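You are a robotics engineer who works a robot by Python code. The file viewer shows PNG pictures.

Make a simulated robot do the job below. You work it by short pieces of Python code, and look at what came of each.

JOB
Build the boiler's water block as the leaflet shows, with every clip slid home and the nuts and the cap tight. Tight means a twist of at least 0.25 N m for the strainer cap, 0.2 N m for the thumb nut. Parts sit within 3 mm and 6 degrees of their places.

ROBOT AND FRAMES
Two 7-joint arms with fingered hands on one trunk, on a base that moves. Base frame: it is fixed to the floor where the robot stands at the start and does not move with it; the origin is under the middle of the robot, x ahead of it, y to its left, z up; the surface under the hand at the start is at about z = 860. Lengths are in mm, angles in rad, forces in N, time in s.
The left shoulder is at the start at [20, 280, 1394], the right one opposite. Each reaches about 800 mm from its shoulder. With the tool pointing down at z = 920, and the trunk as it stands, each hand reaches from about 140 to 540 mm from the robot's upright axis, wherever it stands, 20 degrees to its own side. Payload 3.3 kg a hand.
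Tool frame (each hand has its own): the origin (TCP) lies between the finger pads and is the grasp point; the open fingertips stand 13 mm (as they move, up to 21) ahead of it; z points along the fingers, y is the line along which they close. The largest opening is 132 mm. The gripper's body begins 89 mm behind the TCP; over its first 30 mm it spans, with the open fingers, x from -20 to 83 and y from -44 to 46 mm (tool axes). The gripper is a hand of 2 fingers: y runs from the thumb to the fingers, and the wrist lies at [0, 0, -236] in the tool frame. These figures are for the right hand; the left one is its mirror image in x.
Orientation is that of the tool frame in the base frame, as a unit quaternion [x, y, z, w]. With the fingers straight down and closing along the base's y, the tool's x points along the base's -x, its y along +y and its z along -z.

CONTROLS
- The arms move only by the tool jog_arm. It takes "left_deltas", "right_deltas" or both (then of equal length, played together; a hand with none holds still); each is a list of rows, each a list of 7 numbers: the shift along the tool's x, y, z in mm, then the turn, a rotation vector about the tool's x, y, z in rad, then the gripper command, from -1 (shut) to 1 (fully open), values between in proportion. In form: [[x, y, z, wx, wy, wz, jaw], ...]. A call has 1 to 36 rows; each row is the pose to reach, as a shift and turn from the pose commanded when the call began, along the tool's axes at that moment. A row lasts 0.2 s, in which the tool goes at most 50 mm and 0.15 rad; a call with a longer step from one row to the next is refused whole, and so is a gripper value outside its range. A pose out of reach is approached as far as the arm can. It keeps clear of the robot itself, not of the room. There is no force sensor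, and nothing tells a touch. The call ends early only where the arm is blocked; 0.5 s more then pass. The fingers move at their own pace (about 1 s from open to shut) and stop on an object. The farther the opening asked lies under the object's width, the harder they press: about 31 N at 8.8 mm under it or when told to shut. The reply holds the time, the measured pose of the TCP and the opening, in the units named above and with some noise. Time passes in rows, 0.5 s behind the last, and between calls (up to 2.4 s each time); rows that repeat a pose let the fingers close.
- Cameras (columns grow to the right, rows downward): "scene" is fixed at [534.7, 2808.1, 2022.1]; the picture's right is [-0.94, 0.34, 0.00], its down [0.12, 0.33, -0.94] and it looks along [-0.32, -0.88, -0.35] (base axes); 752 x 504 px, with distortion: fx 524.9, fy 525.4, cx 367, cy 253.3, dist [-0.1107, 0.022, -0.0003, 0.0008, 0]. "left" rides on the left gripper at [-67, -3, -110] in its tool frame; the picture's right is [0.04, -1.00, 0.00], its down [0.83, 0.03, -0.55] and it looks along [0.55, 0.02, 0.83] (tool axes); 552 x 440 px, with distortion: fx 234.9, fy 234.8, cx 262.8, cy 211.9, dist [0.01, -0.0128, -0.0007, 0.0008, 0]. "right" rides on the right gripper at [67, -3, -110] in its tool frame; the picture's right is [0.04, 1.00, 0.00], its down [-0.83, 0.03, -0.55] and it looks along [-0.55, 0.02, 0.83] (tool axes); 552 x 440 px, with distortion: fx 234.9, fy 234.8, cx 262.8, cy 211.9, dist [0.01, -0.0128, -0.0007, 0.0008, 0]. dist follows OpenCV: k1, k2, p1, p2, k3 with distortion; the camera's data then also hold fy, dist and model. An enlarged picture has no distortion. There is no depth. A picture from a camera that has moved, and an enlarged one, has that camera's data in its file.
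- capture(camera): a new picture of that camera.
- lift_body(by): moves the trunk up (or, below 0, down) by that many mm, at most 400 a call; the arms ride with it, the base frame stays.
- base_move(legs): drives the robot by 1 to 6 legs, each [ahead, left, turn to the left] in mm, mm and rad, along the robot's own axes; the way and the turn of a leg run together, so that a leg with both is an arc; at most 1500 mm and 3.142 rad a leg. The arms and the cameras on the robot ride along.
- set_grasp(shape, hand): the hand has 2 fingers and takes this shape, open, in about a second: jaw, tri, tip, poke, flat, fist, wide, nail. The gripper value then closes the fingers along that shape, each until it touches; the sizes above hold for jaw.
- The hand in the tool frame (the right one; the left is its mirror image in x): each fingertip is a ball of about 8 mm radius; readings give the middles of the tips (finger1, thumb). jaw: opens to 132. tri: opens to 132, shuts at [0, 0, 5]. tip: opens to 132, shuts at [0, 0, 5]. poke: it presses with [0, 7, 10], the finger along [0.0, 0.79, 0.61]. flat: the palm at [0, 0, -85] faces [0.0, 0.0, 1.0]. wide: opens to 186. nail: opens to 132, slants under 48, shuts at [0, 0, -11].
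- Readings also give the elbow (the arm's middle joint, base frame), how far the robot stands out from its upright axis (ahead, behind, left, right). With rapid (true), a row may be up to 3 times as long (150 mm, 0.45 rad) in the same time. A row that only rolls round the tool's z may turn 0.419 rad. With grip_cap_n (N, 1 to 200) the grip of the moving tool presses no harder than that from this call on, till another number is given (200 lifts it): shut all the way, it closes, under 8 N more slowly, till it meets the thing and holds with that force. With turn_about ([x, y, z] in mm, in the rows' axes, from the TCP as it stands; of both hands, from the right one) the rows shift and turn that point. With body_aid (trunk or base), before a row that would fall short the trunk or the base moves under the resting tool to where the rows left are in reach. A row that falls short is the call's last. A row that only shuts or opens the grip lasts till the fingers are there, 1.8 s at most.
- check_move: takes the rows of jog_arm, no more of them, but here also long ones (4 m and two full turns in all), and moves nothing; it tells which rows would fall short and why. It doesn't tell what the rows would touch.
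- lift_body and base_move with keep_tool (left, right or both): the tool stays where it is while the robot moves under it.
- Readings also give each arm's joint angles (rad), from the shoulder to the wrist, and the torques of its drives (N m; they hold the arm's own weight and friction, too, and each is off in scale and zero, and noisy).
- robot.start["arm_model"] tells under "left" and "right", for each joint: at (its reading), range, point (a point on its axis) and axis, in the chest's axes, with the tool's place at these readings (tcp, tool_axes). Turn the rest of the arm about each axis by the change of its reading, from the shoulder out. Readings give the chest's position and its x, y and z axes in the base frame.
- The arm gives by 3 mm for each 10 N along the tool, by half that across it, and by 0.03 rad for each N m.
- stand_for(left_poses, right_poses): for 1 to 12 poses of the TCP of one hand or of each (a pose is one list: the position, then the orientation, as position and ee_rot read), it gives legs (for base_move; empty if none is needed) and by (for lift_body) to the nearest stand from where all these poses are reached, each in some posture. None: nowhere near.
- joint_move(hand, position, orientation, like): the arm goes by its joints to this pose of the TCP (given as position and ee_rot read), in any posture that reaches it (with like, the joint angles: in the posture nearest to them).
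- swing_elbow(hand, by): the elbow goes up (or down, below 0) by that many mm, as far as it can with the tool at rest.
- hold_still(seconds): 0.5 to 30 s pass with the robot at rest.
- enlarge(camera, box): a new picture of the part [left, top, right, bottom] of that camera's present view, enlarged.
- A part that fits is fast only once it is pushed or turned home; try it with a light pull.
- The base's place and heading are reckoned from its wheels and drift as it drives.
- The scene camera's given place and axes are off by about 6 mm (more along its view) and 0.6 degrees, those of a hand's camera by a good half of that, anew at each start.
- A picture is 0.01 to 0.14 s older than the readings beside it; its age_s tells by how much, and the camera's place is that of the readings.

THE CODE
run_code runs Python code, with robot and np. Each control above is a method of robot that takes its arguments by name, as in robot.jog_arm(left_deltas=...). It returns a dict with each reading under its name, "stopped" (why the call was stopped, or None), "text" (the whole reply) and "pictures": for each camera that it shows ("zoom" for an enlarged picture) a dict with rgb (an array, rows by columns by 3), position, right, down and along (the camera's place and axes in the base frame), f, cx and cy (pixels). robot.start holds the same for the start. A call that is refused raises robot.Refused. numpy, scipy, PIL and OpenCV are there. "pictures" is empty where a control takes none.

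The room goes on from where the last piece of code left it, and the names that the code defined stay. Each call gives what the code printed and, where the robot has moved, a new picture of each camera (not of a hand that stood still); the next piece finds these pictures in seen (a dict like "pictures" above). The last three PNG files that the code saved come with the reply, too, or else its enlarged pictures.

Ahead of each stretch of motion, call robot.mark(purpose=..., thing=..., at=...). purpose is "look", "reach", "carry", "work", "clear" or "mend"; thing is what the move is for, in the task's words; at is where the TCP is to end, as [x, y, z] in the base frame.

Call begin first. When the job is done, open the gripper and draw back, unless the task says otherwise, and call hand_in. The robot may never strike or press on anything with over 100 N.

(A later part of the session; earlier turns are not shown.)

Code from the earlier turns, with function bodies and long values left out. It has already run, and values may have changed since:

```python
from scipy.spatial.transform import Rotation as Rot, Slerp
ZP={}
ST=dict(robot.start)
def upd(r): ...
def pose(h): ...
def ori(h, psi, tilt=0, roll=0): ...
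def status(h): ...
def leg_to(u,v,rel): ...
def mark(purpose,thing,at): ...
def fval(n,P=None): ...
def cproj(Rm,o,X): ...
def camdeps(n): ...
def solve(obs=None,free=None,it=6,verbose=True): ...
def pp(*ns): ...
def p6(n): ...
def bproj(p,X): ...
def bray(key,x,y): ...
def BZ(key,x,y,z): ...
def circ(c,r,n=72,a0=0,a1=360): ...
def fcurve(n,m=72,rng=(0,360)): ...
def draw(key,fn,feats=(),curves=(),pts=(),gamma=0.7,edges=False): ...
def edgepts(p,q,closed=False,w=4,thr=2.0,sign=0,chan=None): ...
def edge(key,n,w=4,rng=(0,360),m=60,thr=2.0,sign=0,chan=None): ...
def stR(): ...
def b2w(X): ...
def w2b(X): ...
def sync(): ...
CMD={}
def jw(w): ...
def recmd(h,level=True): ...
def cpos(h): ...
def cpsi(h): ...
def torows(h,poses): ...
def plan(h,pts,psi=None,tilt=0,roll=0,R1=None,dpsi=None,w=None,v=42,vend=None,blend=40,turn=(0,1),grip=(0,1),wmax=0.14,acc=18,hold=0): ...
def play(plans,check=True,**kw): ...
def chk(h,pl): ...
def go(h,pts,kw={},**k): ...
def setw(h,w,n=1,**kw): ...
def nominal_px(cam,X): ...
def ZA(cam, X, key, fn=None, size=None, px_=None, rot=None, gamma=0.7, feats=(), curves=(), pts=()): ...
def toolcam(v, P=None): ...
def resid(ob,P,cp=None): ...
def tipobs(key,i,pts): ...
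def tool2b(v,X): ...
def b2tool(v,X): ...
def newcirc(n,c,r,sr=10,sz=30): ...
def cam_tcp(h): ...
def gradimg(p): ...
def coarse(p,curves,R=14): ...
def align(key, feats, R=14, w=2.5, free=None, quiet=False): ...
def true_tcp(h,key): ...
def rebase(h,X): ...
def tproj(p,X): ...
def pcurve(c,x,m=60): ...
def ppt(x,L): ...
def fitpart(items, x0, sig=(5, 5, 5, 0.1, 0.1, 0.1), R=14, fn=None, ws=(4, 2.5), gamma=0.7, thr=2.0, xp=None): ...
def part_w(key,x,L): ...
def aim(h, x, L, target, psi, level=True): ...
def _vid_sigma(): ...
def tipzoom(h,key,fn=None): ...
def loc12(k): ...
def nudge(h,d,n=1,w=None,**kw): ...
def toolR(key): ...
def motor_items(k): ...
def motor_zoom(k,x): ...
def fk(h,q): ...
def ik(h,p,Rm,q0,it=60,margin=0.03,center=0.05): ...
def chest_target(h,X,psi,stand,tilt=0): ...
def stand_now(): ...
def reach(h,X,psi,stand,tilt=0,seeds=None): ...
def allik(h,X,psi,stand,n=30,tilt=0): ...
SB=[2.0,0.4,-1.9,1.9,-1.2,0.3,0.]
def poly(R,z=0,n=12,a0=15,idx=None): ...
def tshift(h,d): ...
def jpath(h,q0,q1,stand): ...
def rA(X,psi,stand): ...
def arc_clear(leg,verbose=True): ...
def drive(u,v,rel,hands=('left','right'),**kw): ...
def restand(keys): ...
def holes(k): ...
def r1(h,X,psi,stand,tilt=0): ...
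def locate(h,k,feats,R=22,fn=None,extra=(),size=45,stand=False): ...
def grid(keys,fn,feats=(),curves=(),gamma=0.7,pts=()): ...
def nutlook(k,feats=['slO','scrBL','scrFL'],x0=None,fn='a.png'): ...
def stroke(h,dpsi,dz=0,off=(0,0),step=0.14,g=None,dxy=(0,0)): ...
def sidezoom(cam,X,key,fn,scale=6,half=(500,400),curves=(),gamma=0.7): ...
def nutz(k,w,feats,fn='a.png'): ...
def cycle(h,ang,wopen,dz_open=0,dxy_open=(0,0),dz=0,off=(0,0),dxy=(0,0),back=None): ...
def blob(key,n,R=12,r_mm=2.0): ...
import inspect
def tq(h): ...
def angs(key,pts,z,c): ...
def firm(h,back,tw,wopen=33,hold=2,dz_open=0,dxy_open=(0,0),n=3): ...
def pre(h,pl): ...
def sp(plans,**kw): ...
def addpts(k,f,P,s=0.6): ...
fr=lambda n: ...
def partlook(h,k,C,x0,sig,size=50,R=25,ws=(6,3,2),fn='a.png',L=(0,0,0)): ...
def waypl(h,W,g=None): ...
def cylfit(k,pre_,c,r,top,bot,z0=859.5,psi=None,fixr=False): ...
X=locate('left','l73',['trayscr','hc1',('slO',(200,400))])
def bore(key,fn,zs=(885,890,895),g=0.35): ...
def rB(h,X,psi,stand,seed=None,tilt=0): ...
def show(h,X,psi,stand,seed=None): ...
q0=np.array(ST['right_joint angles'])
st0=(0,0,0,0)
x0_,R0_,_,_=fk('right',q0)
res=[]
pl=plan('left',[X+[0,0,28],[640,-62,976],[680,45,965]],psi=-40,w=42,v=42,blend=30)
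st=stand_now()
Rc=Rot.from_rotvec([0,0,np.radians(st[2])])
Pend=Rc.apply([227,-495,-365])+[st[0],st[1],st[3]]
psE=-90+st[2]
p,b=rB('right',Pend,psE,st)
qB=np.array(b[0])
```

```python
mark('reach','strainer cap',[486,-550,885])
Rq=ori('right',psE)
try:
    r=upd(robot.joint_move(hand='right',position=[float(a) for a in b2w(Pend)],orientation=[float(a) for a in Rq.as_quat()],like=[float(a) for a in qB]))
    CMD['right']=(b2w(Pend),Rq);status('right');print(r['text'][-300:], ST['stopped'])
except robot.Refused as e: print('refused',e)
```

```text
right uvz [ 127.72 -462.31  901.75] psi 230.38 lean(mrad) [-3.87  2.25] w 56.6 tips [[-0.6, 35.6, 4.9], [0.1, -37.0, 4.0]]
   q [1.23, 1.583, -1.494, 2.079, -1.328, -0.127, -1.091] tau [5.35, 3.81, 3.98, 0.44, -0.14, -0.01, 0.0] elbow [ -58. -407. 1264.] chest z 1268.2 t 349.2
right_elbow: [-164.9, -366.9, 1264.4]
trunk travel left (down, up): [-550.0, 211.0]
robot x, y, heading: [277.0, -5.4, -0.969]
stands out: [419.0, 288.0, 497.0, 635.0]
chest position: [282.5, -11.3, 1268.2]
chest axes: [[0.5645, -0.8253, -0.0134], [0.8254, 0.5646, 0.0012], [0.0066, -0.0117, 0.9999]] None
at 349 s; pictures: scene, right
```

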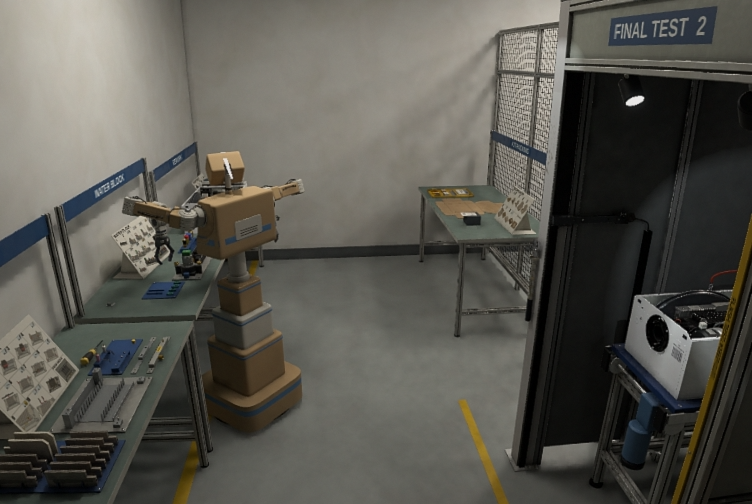

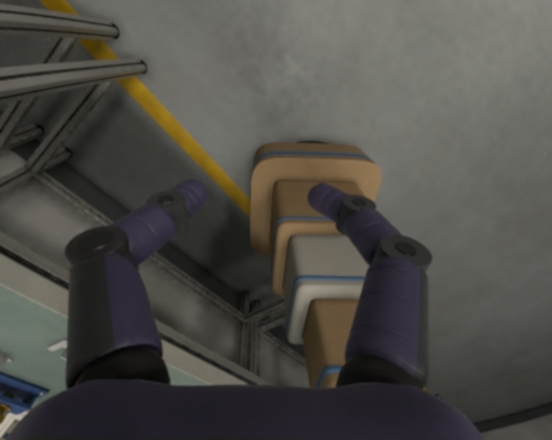

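```python
def fut(h,W,stf):
    st=stand_now();out=[]
    for w in W:
        pc=Rot.from_rotvec([0,0,-np.radians(stf[2])]).apply(np.array(w[:3],float)-[stf[0],stf[1],stf[3]])
        P=Rot.from_rotvec([0,0,np.radians(st[2])]).apply(pc)+[st[0],st[1],st[3]];out.append([*P,w[3]-stf[2]+st[2]])
    return pre(h,waypl(h,out))[0]
S2=(255,-50,0,1328)
print(fut('right',[[486,-550,915,-90],[486,-550,880,-90],[490,-540,960,-90],[530,-380,985,-75],[564,-70,985,-45],[564,-70,945,-45],[564,-70,945,-135],[564,-70,945,-45]],S2))
leg=leg_to(*S2[:3]);print(leg);A=arc_clear(leg)
for a in A[::4]:
    Rc=Rot.from_rotvec([0,0,np.radians(a[2])])
    st=stand_now();R0c=Rot.from_rotvec([0,0,-np.radians(st[2])])
    print(a.round(),[ (Rc.apply(R0c.apply(cpos(h)-[st[0],st[1],0]))+[a[0],a[1],0]).round().tolist() for h in('left','right')])
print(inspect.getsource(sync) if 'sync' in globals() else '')
```

```text
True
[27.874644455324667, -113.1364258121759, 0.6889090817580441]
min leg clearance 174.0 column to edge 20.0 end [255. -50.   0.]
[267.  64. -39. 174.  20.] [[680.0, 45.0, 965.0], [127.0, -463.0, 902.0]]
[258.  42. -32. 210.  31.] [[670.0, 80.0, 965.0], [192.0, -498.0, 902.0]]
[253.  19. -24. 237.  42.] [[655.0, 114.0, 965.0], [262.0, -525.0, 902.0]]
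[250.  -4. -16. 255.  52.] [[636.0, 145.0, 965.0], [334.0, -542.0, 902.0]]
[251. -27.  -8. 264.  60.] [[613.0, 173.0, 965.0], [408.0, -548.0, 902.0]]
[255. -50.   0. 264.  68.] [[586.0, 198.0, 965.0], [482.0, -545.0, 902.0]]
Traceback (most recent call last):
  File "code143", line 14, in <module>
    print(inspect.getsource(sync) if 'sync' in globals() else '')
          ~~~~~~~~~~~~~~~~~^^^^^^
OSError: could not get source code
at 349 s; pictures: scene
```

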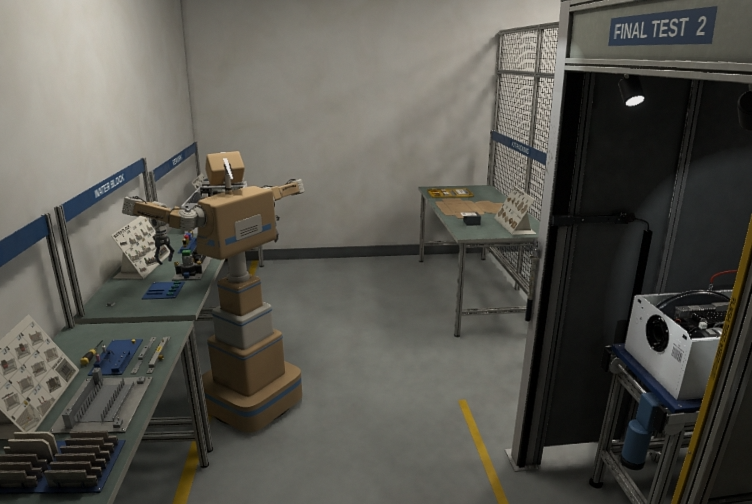

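```python
def lift(by,**kw):
    z0={h:pose(h)[0].copy() for h in CMD};r=upd(robot.lift_body(by=by,**kw))
    for h in CMD:
        if kw.get('keep_tool') in(h,'both'): continue
        d=pose(h)[0]-z0[h];print(h,'moved',d);CMD[h]=(CMD[h][0]+[0,0,by],CMD[h][1])
    return r
mark('reach','strainer cap',[486,-550,885])
lift(60)
r=drive(255,-50,0)
print(ST['stopped'])
```

```text
left moved [ 0.1  0.2 59.3]
right moved [-1.6  1.1 61.1]
stand [ 257.7  -52.6   -0.3 1327.2]
left uvz [ 584.64  196.05 1026.32] psi 359.61 lean(mrad) [-7.92 -1.09] w 41.8 tips [[0.1, 29.0, 5.3], [0.1, -28.3, 5.0]]
   q [1.703, 0.672, -1.723, 2.11, -1.456, 0.056, -1.714] tau [11.52, -1.12, 5.08, 0.02, -0.11, 0.03, 0.04] elbow [ 524.  388. 1357.] chest z 1327.2 t 352.8
   meas-cmd [-4.98  2.72  1.17] rot mrad [-1.05  7.92  8.33]
right uvz [ 480.51 -546.    962.05] psi 269.79 lean(mrad) [-4.4   0.82] w 56.6 tips [[-0.6, 35.6, 4.9], [0.1, -37.0, 4.0]]
   q [1.234, 1.58, -1.501, 2.075, -1.33, -0.127, -1.091] tau [4.73, 4.54, 3.77, 0.3, -0.01, 0.08, -0.09] elbow [ 301. -623. 1321.] chest z 1327.2 t 352.8
   meas-cmd [-0.81  3.3   0.15] rot mrad [0.82 4.39 2.21]
None
at 353 s; pictures: scene, right, left
```

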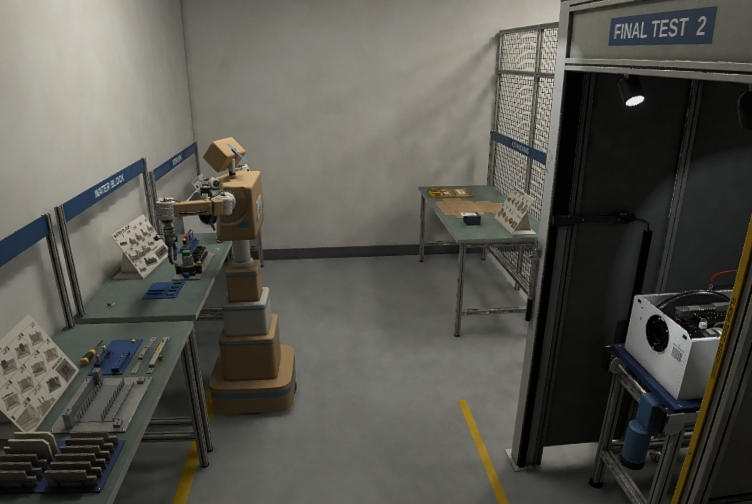

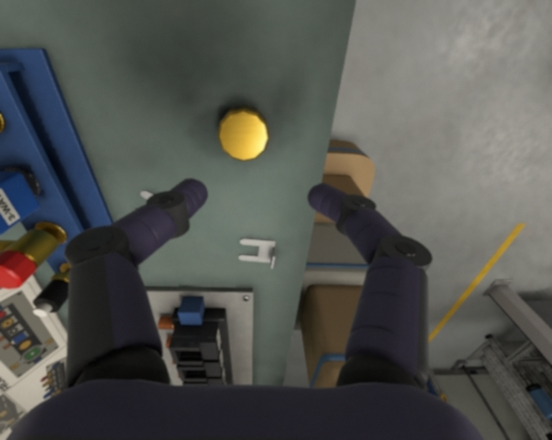

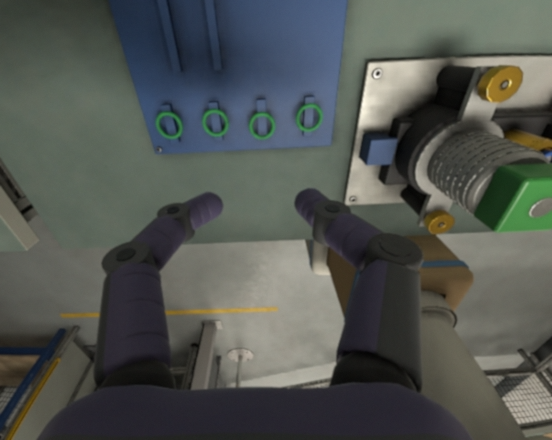

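```python
def blobs(h,k,names,size=70,R=60):
    keys=[]
    for n in names:
        ZA(h,fval(n),f'{k}_{n}',size=size,rot=False);keys.append(f'{k}_{n}');_vid_sigma();blob(keys[-1],n,R=R,r_mm=2.0 if n.startswith('scr') else 1.4)
    return keys
kl=blobs('left','l74',['scrBL','scrFL']);kr=blobs('right','r74',['scrFR'])
restand(kl+kr);print(stand_now())
ZA('right',[486,-550,870],'r74c',size=80,rot=False)
grid(kl+kr+['r74c'],'a.png',feats=['scrBL','scrFL','scrFR'],curves=[circ([486,-550,878],21,24)])
```

```text
obs 3 median rms 0.15 worst [('l74_scrBL', 'scrBL', 0.2), ('l74_scrFL', 'scrFL', 0.1), ('r74_scrFR', 'scrFR', 0.1)]
st4 [ 0.06 -3.24 -0.34] mrad [ 1.42  0.43 -9.56] +- [0.71 0.88 0.54 1.42 1.48 2.04]
(np.float64(257.51424431348363), np.float64(-53.2844348258524), np.float64(-0.5786994717039056), 1327.2)
at 353 s; pictures: a.png
```

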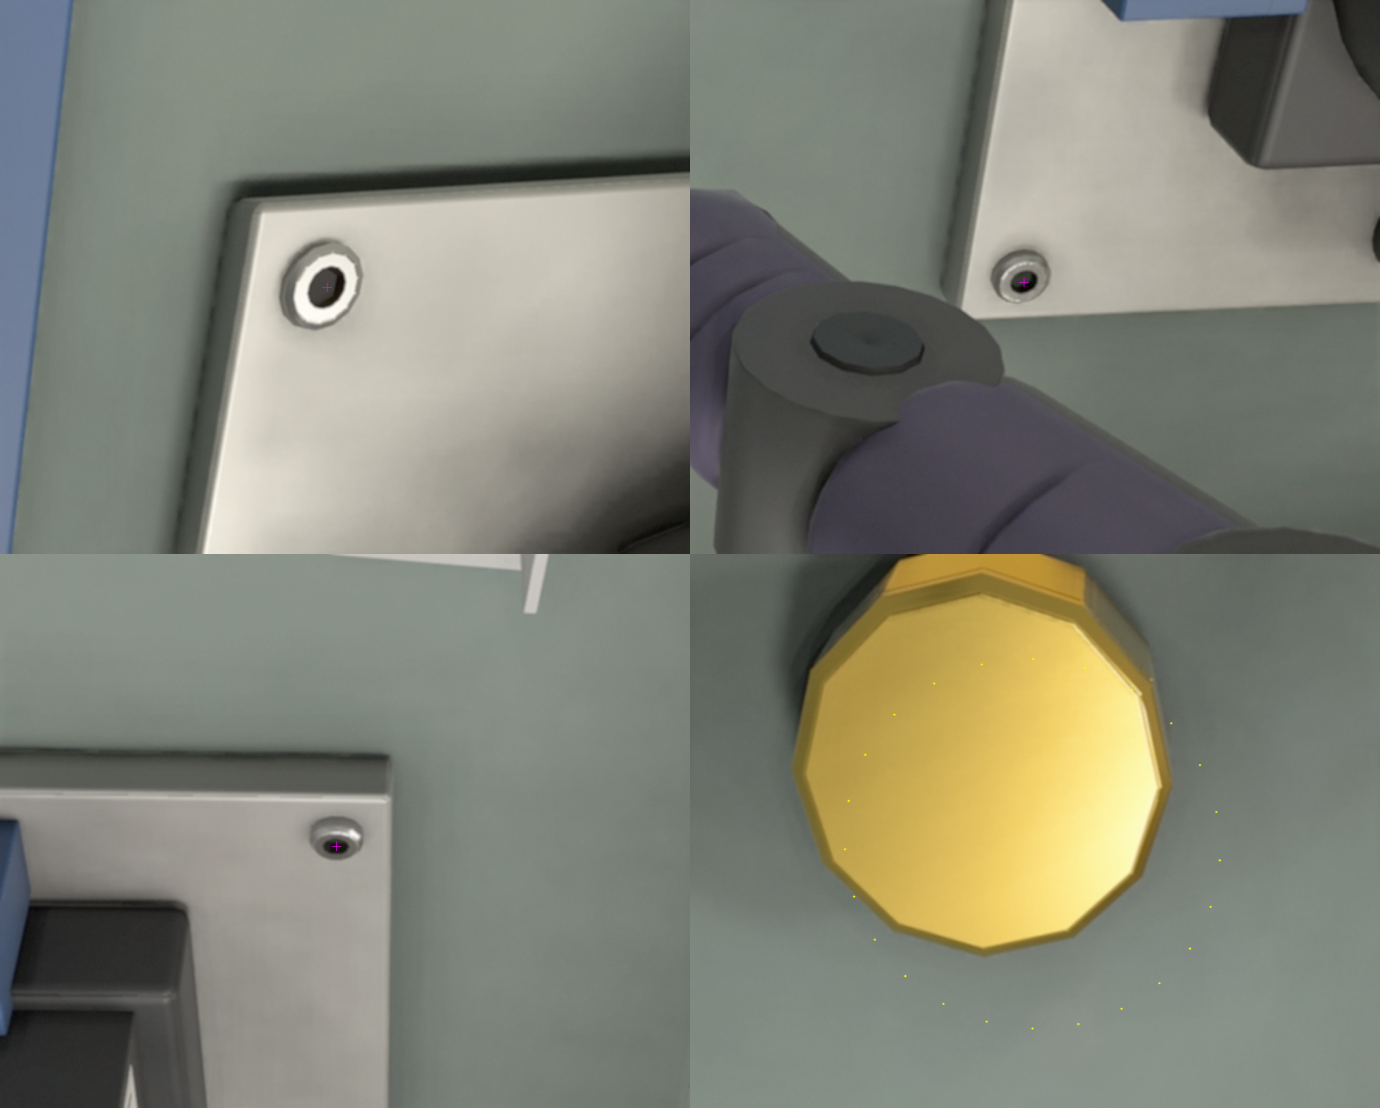

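```python
XL=true_tcp('left',kl[0]);XR=true_tcp('right',kr[0]);rebase('left',XL);rebase('right',XR)
print(cpsi('left'),cpsi('right'))
ZA('right',[491,-560,870],'r74c','a.png',size=70,rot=False)
ZA('right',[478,-419,865],'r74k','b.png',size=65,rot=False)
```

```text
left true tcp [ 585.08  193.44 1025.79]  -cmd [-5.45  2.79  0.83]  reading-true [ 0.47 -0.05  0.34] rot-cmd mrad [-2.99  6.44  8.87]
right true tcp [ 478.48 -549.25  961.82]  -cmd [-0.63  2.23  0.55]  reading-true [-0.17  1.07 -0.4 ] rot-cmd mrad [-2.22  3.17  2.37]
358.892883381265 269.4213005282961
at 353 s; pictures: a.png, b.png
```

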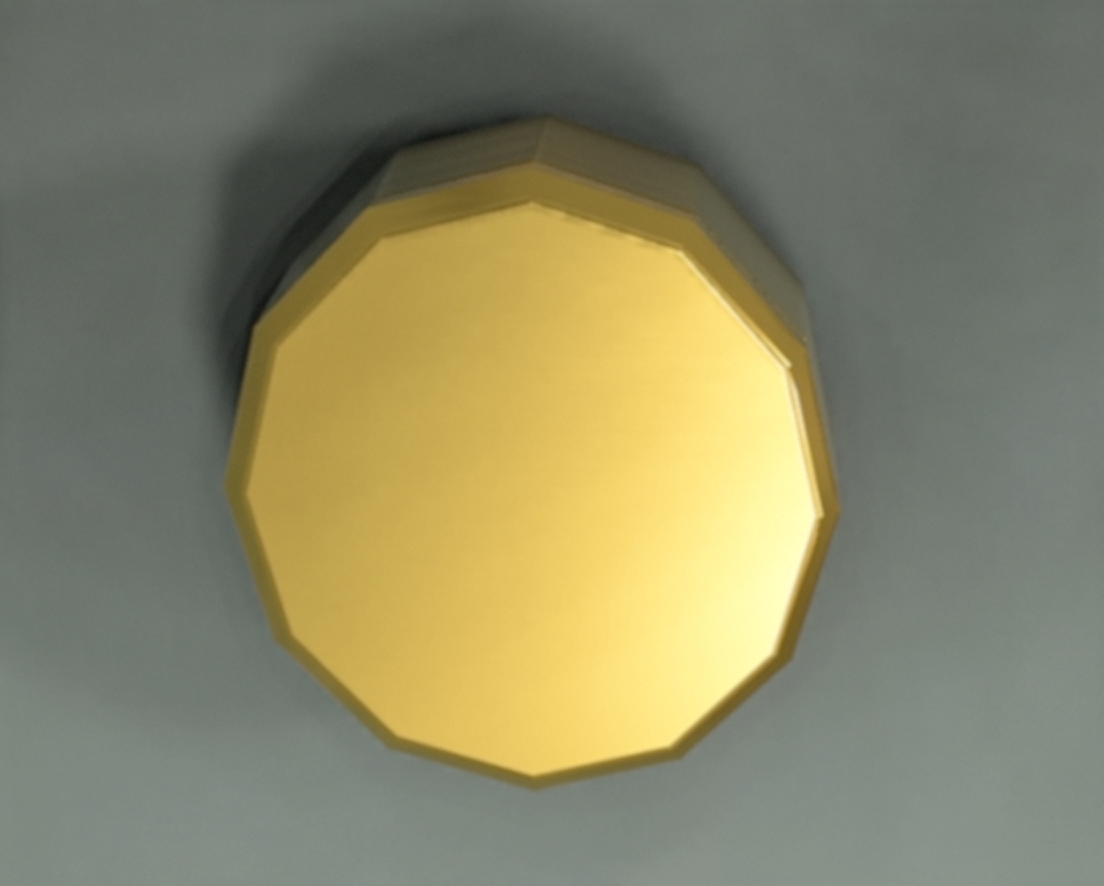

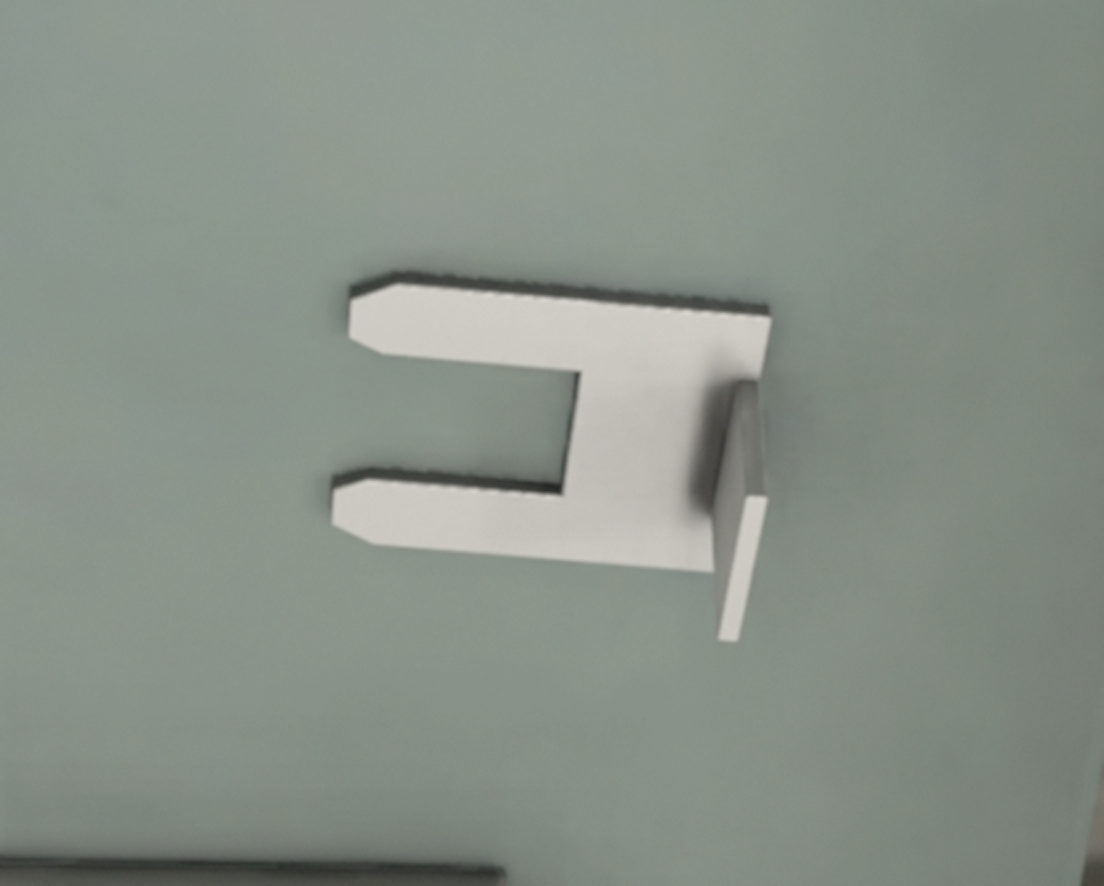

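```python
from scipy.optimize import least_squares
def px2(k,X): return (bproj(ZP[k],np.atleast_2d(X))+0.5)*2-0.5
def capfit(k,top,sh,bot,x0,z0=859.5):
    def res(x):
        u,v,a,Rt,Ro,zt,zs=x;o=[]
        for pts,R_,z in((top,Rt,zt),(sh,Ro,zs),(bot,Ro,z0)):
            V=np.array([[u+R_*np.cos(np.radians(a+30*i)),v+R_*np.sin(np.radians(a+30*i)),z] for i in range(12)]);q=px2(k,V)
            for p_ in pts: d=q-p_;o+=list(d[np.argmin((d**2).sum(1))])
        return np.array(o)
    s=least_squares(res,x0);print(s.x.round(2),np.sqrt((s.fun**2).mean()).round(2));return s.x
top=[(532,204),(680,251),(785,368),(820,516),(776,652),(672,746),(535,775),(395,735),(291,631),(248,493),(277,347),(381,239)]
sh=[(536,163),(695,216),(807,343),(839,515),(792,658),(679,757),(535,790),(386,746),(274,637),(226,489),(254,326),(368,205)]
bot=[(549,116),(698,166),(802,284),(394,153)]
c=BZ('r74c',534,500,878);a=angs('r74c',top,878,c);print(c,a.round(1)[:3])
xc=capfit('r74c',top,sh,bot,[c[0],c[1],a[0,0],20,21.5,878,876])
for nm,p_ in dict(tipA0=(351,300),tipA1=(349,337),chA=(399,283),rearA=(770,318),inA=(385,353),rootA=(581,372),rootB=(562,495),inB=(372,479),tipB0=(333,490),tipB1=(332,525),chB=(374,544),tabfoot=(758,381),tabfoot2=(738,380)).items(): print(nm,BZ('r74k',*p_,861.5).round(2))
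for z in (874,876,878,880): print(z,[BZ('r74k',*p_,z).round(1)[:2].tolist() for p_ in((767,498),(747,496),(738,641),(719,639))])
```

```text
[ 491.42 -558.39  878.  ] [[269.6  18.8]
 [239.3  18.9]
 [208.8  19. ]]
[ 491.5  -558.32  269.49   19.16   20.94  878.77  877.03] 2.09
tipA0 [ 498.02 -433.99  861.5 ]
tipA1 [ 498.32 -429.2   861.5 ]
chA [ 493.33 -436.28  861.5 ]
rearA [ 457.1  -432.78  861.5 ]
inA [ 494.82 -427.2   861.5 ]
rootA [ 475.42 -425.21  861.5 ]
rootB [ 476.97 -408.28  861.5 ]
inB [ 496.41 -410.02  861.5 ]
tipB0 [ 500.42 -408.37  861.5 ]
tipB1 [ 500.65 -403.36  861.5 ]
chB [ 496.36 -400.71  861.5 ]
tabfoot [ 457.79 -424.49  861.5 ]
tabfoot2 [ 459.78 -424.57  861.5 ]
874 [[457.3, -420.8], [459.2, -421.0], [459.0, -400.8], [460.9, -401.1]]
876 [[457.5, -422.8], [459.4, -423.0], [459.2, -403.0], [461.1, -403.3]]
878 [[457.7, -424.8], [459.6, -425.0], [459.4, -405.2], [461.3, -405.4]]
880 [[457.9, -426.7], [459.8, -426.9], [459.6, -407.4], [461.4, -407.6]]
at 353 s; pictures: none, as the robot has not moved
```

```python
CAPT=poly(19.16,0,idx=[0,1,3,4,5,6,7,9,10,11])
T=np.array([491.5,-558.3,878.0])
pl=plan('right',[T+[0,0,28],T],psi=314.5,w=52,v=20,turn=(0,0.8),blend=15)
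r=sp({'right':pl},grip_cap_n=12)
xk=partlook('right','r75c',CAPT,[0,0,-0.8,0,0,0],(5,5,5,0.005,0.005,0.1),size=70,R=30)
```

```text
right uvz [ 492.49 -558.27  877.3 ] psi 314.37 lean(mrad) [-7.21  3.99] w 52.5 tips [[-0.5, 34.2, 5.0], [0.3, -34.7, 5.0]]
   q [1.038, 1.435, -1.611, 1.815, -1.03, -0.197, -2.026] tau [5.7, 6.76, 3.11, 0.92, 0.0, -0.03, 0.02] elbow [ 332. -618. 1291.] chest z 1327.2 t 354.8
   meas-cmd [ 0.99  0.03 -0.7 ] rot mrad [ 3.98  7.22 -2.23] rows 8
part in tool [-0.87  0.29  0.19] deg [0.22 0.23 0.02] med res 0.06 [20, 0, 20, 20, 20, 20, 20, 20, 20, 20]
at 355 s; pictures: scene, right, a.png
```

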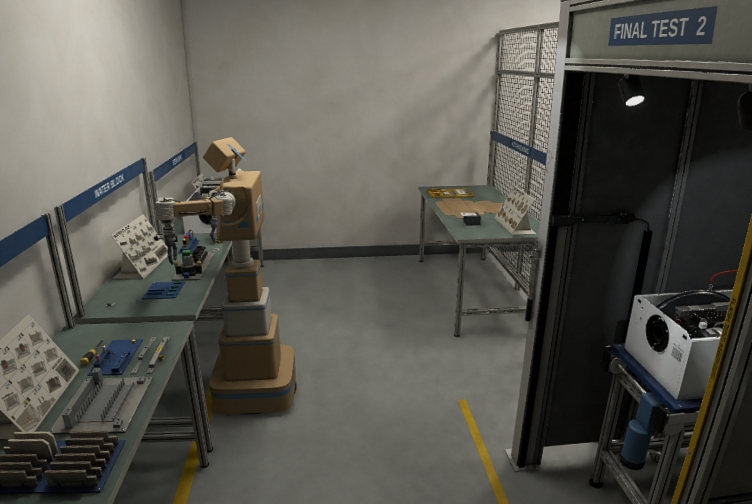

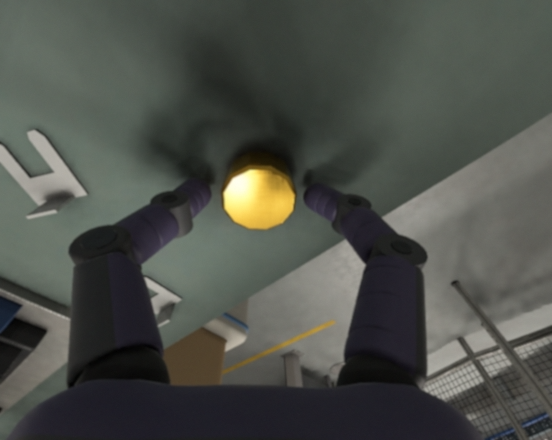

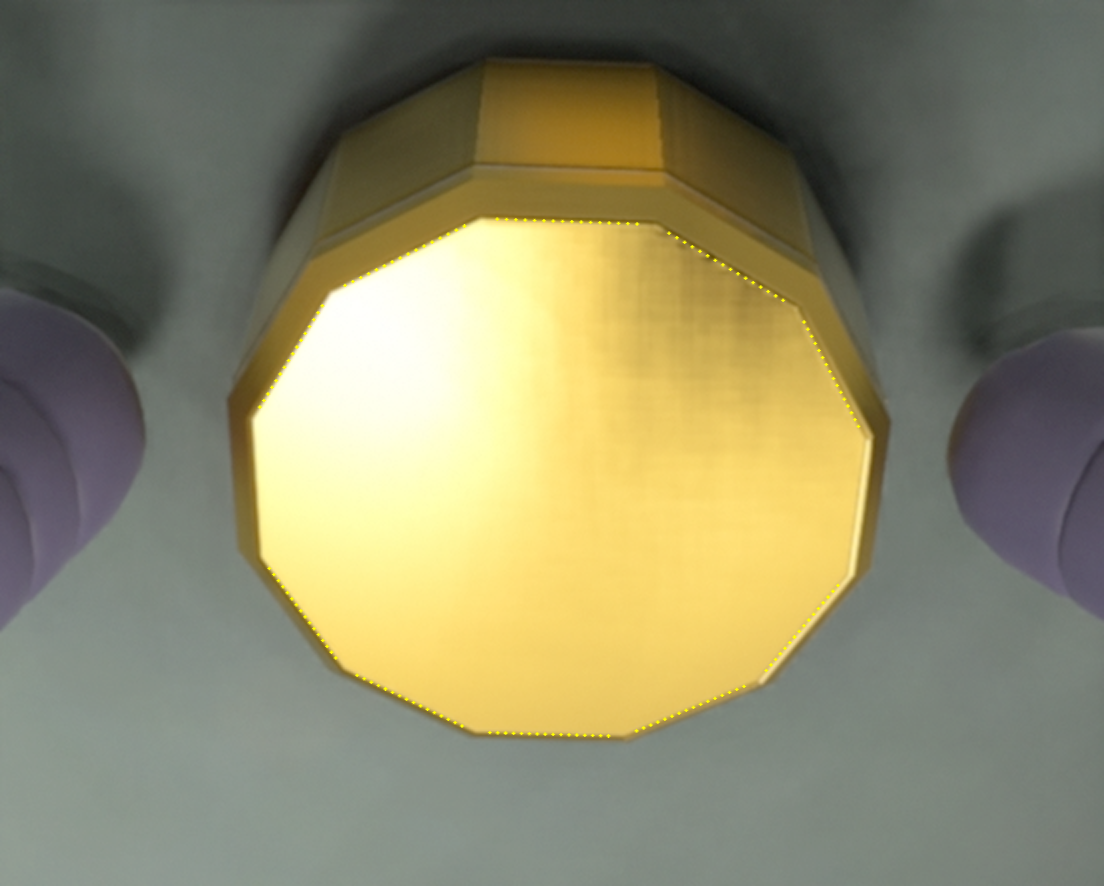

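```python
ZA('right',[577,-473,865],'r75k','b.png',size=70,rot=False)
T=tshift('right',[-0.85,0.5,0.9])
r=nudge('right',T-cpos('right'),1)
xk=partlook('right','r76c',CAPT,[0,0,-0.8,0,0,0],(5,5,5,0.005,0.005,0.1),size=70,R=30)
```

```text
right uvz [ 490.94 -558.29  876.2 ] psi 314.21 lean(mrad) [-5.8   1.55] w 52.5 tips [[-0.5, 34.2, 5.0], [0.3, -34.7, 5.0]]
   q [1.035, 1.436, -1.613, 1.819, -1.023, -0.201, -2.025] tau [5.51, 6.95, 2.89, 0.88, 0.0, 0.03, -0.01] elbow [ 329. -620. 1291.] chest z 1327.2 t 355.4
   meas-cmd [ 0.39 -0.25 -0.9 ] rot mrad [ 1.54  5.81 -4.98] rows 1
part in tool [ 0.02 -0.6  -0.57] deg [ 0.17  0.08 -0.08] med res 0.06 [20, 0, 20, 16, 20, 20, 20, 20, 20, 20]
at 355 s; pictures: scene, b.png, a.png
```

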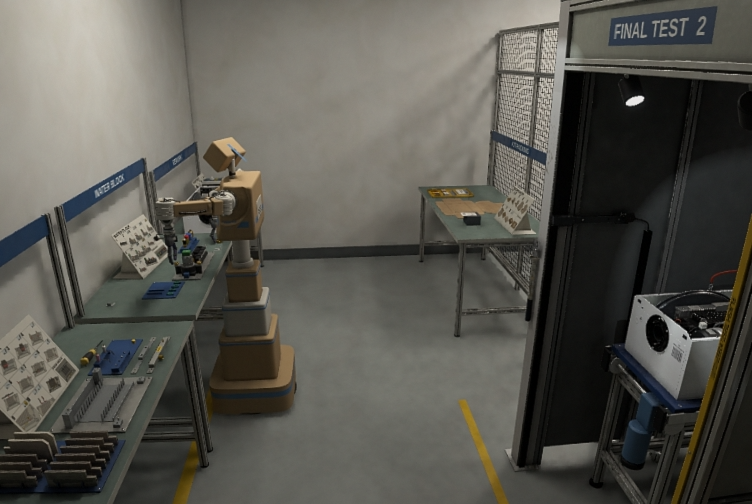

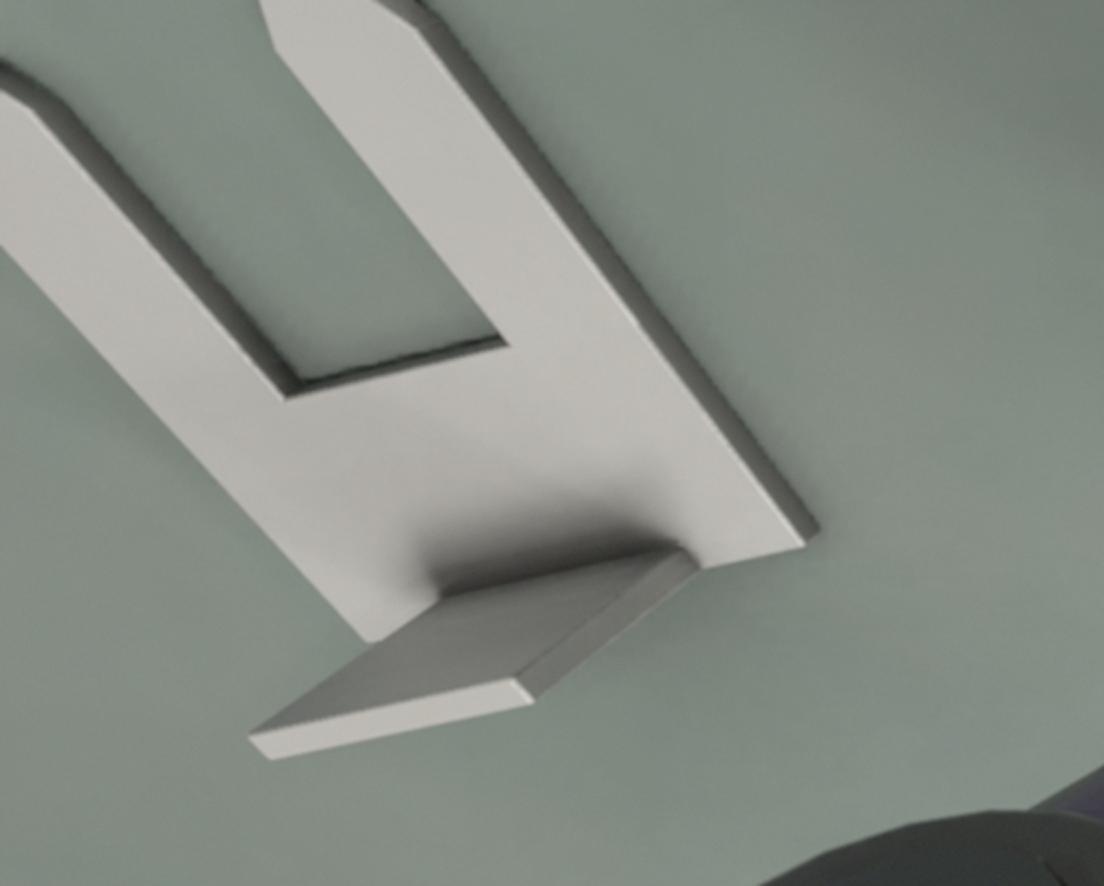

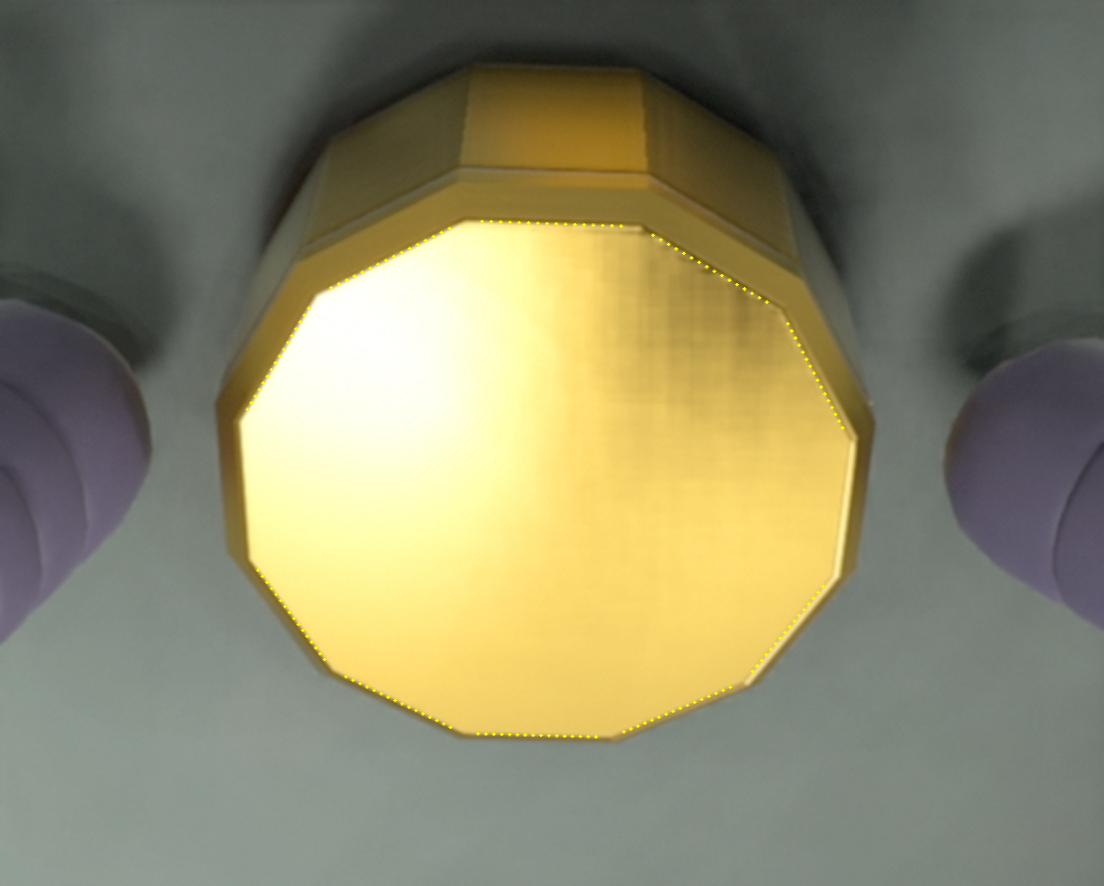

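```python
for nm,p_ in dict(rootA=(509,346),rootB=(286,399),rearA=(804,546),rearB=(370,642)).items(): print(nm,BZ('r75k',*p_,861.5).round(2))
p0,R0=CMD['right']
r=sp({'right':[(p0,R0,-1)]},grip_cap_n=12)
mark('carry','strainer cap onto the sleeve',[564,-70,942])
c0=cpos('right')
pl=plan('right',[c0+[0,0,30],[520,-450,965],[560,-250,978],[564,-70,976],[564,-70,967]],psi=314.5,v=42,blend=30)
r=sp({'right':pl},grip_cap_n=12)
xk=partlook('right','r77c',CAPT,xk,(3,3,3,0.1,0.1,0.1),size=80,R=20)
```

```text
rootA [ 579.26 -478.39  861.5 ]
rootB [ 587.92 -463.74  861.5 ]
rearA [ 559.52 -477.3   861.5 ]
rearB [ 577.32 -447.09  861.5 ]
right uvz [ 491.52 -557.4   876.01] psi 314.21 lean(mrad) [-5.8   1.55] w 36.9 tips [[0.2, 26.2, 5.5], [-0.4, -26.4, 3.5]]
   q [1.035, 1.433, -1.613, 1.815, -1.025, -0.201, -2.025] tau [6.66, 6.02, 3.41, 0.63, -0.16, 0.09, -0.01] elbow [ 332. -617. 1288.] chest z 1327.2 t 357.5
   meas-cmd [ 0.97  0.64 -1.09] rot mrad [ 1.54  5.81 -4.98] rows 1
right uvz [564.09 -68.16 966.07] psi 314.78 lean(mrad) [-5.29  3.46] w 36.2 tips [[-0.1, 24.5, 4.8], [-0.4, -26.4, 3.5]]
   q [1.67, -0.169, -1.93, 1.611, -1.189, 0.08, -0.581] tau [11.84, 1.51, 3.67, -0.45, -0.04, -0.04, -0.04] elbow [ 554. -258. 1345.] chest z 1327.7 t 361.9
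   meas-cmd [ 0.09  1.84 -0.93] rot mrad [3.47 5.28 4.96] rows 16
part in tool [ 1.88 -0.38 -4.5 ] deg [0.58 1.66 0.3 ] med res 0.33 [20, 15, 20, 20, 20, 1, 16, 20, 16, 5]
at 362 s; pictures: scene, right, a.png
```

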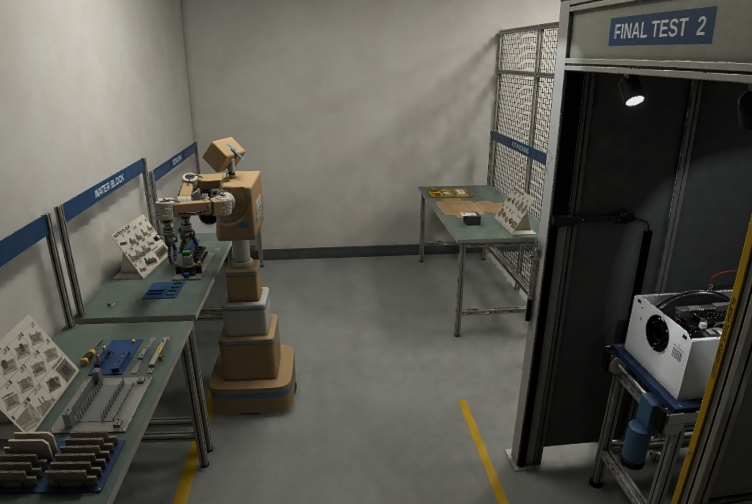

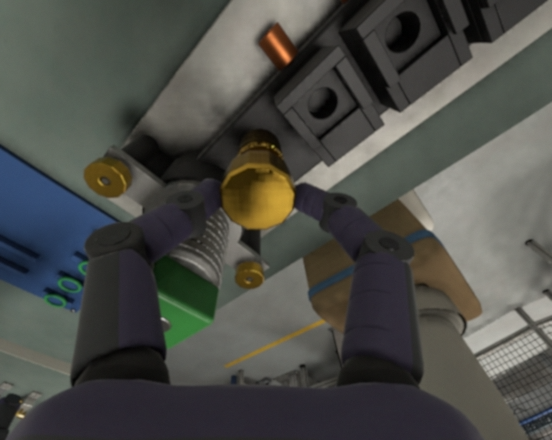

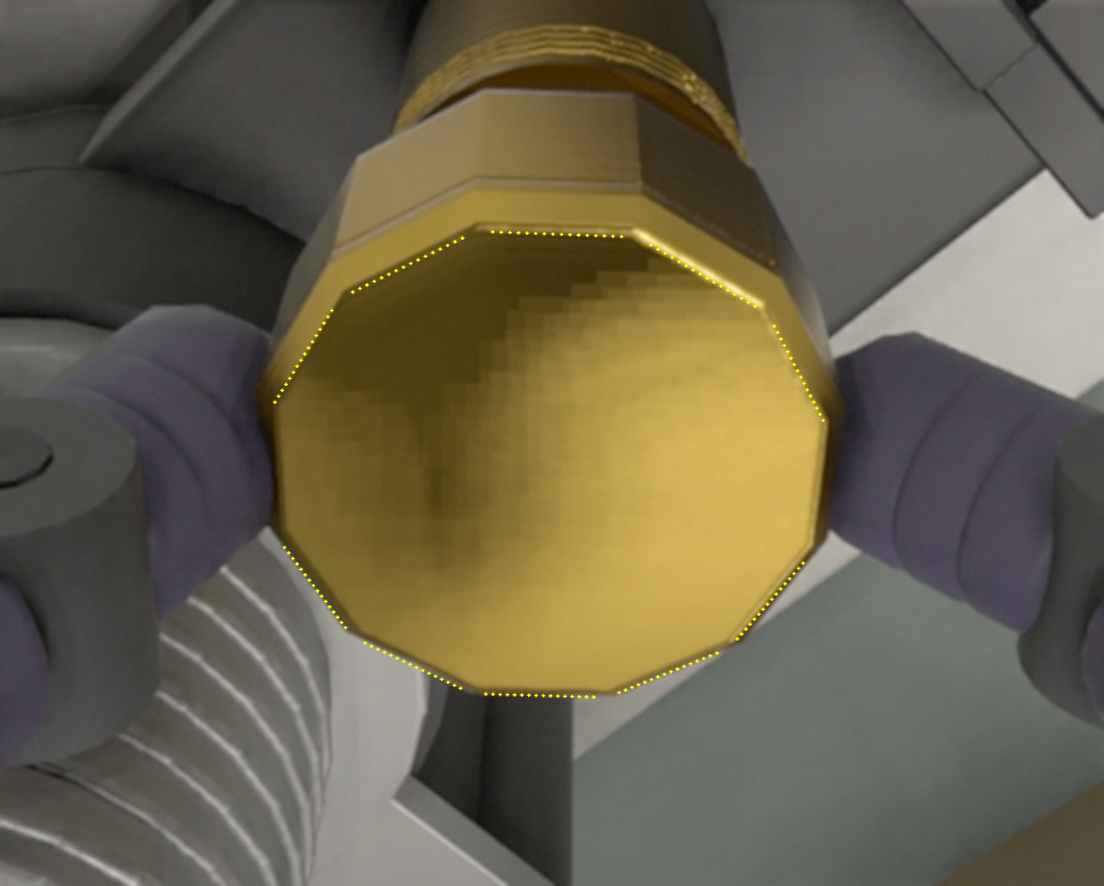

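```python
CAPS=poly(20.94,-1.75,idx=[9,10,11,0,1,4,5,6])+poly(20.94,-19.3,idx=[4,5,6])
X=locate('right','r77',['hc1','hc2',('slO',(280,350))],fn='b.png',extra=['r77c'])
xk=fitpart([('r77c',c_) for c_ in CAPS],np.array([0.2,-0.4,-1.5,0,0,0]),sig=(2,2,2,0.05,0.05,0.05),R=0,ws=(6,3,2),fn='a.png');part_w('r77c',xk,[0,0,-19.3])
```

```text
obs 3 median rms 2.57 worst [('r77_hc1', 'hc1', 2.2), ('r77_hc2', 'hc2', 2.0), ('r77_slO', 'slO', 0.9)]
v101 [-0.96 -1.33 -0.  ] mrad [ 0.87 -2.92  2.53] +- [0.09 0.11 0.22 1.75 1.67 0.68]
right true tcp [563.99 -69.52 967.14]  -cmd [-0.01  0.48  0.14]  reading-true [ 0.1   1.36 -1.07] rot-cmd mrad [3.88 2.93 6.06]
part in tool [ 1.18 -0.37 -2.39] deg [-0.21  1.26 -0.45] med res 0.29 [20, 11, 19, 7, 19, 20, 20, 20, 17, 20, 20]
point [565.28 -70.36 950.23] axis lean deg (u,v) [-0.55  0.73] x-dir 135.30
at 362 s; pictures: b.png, a.png
```

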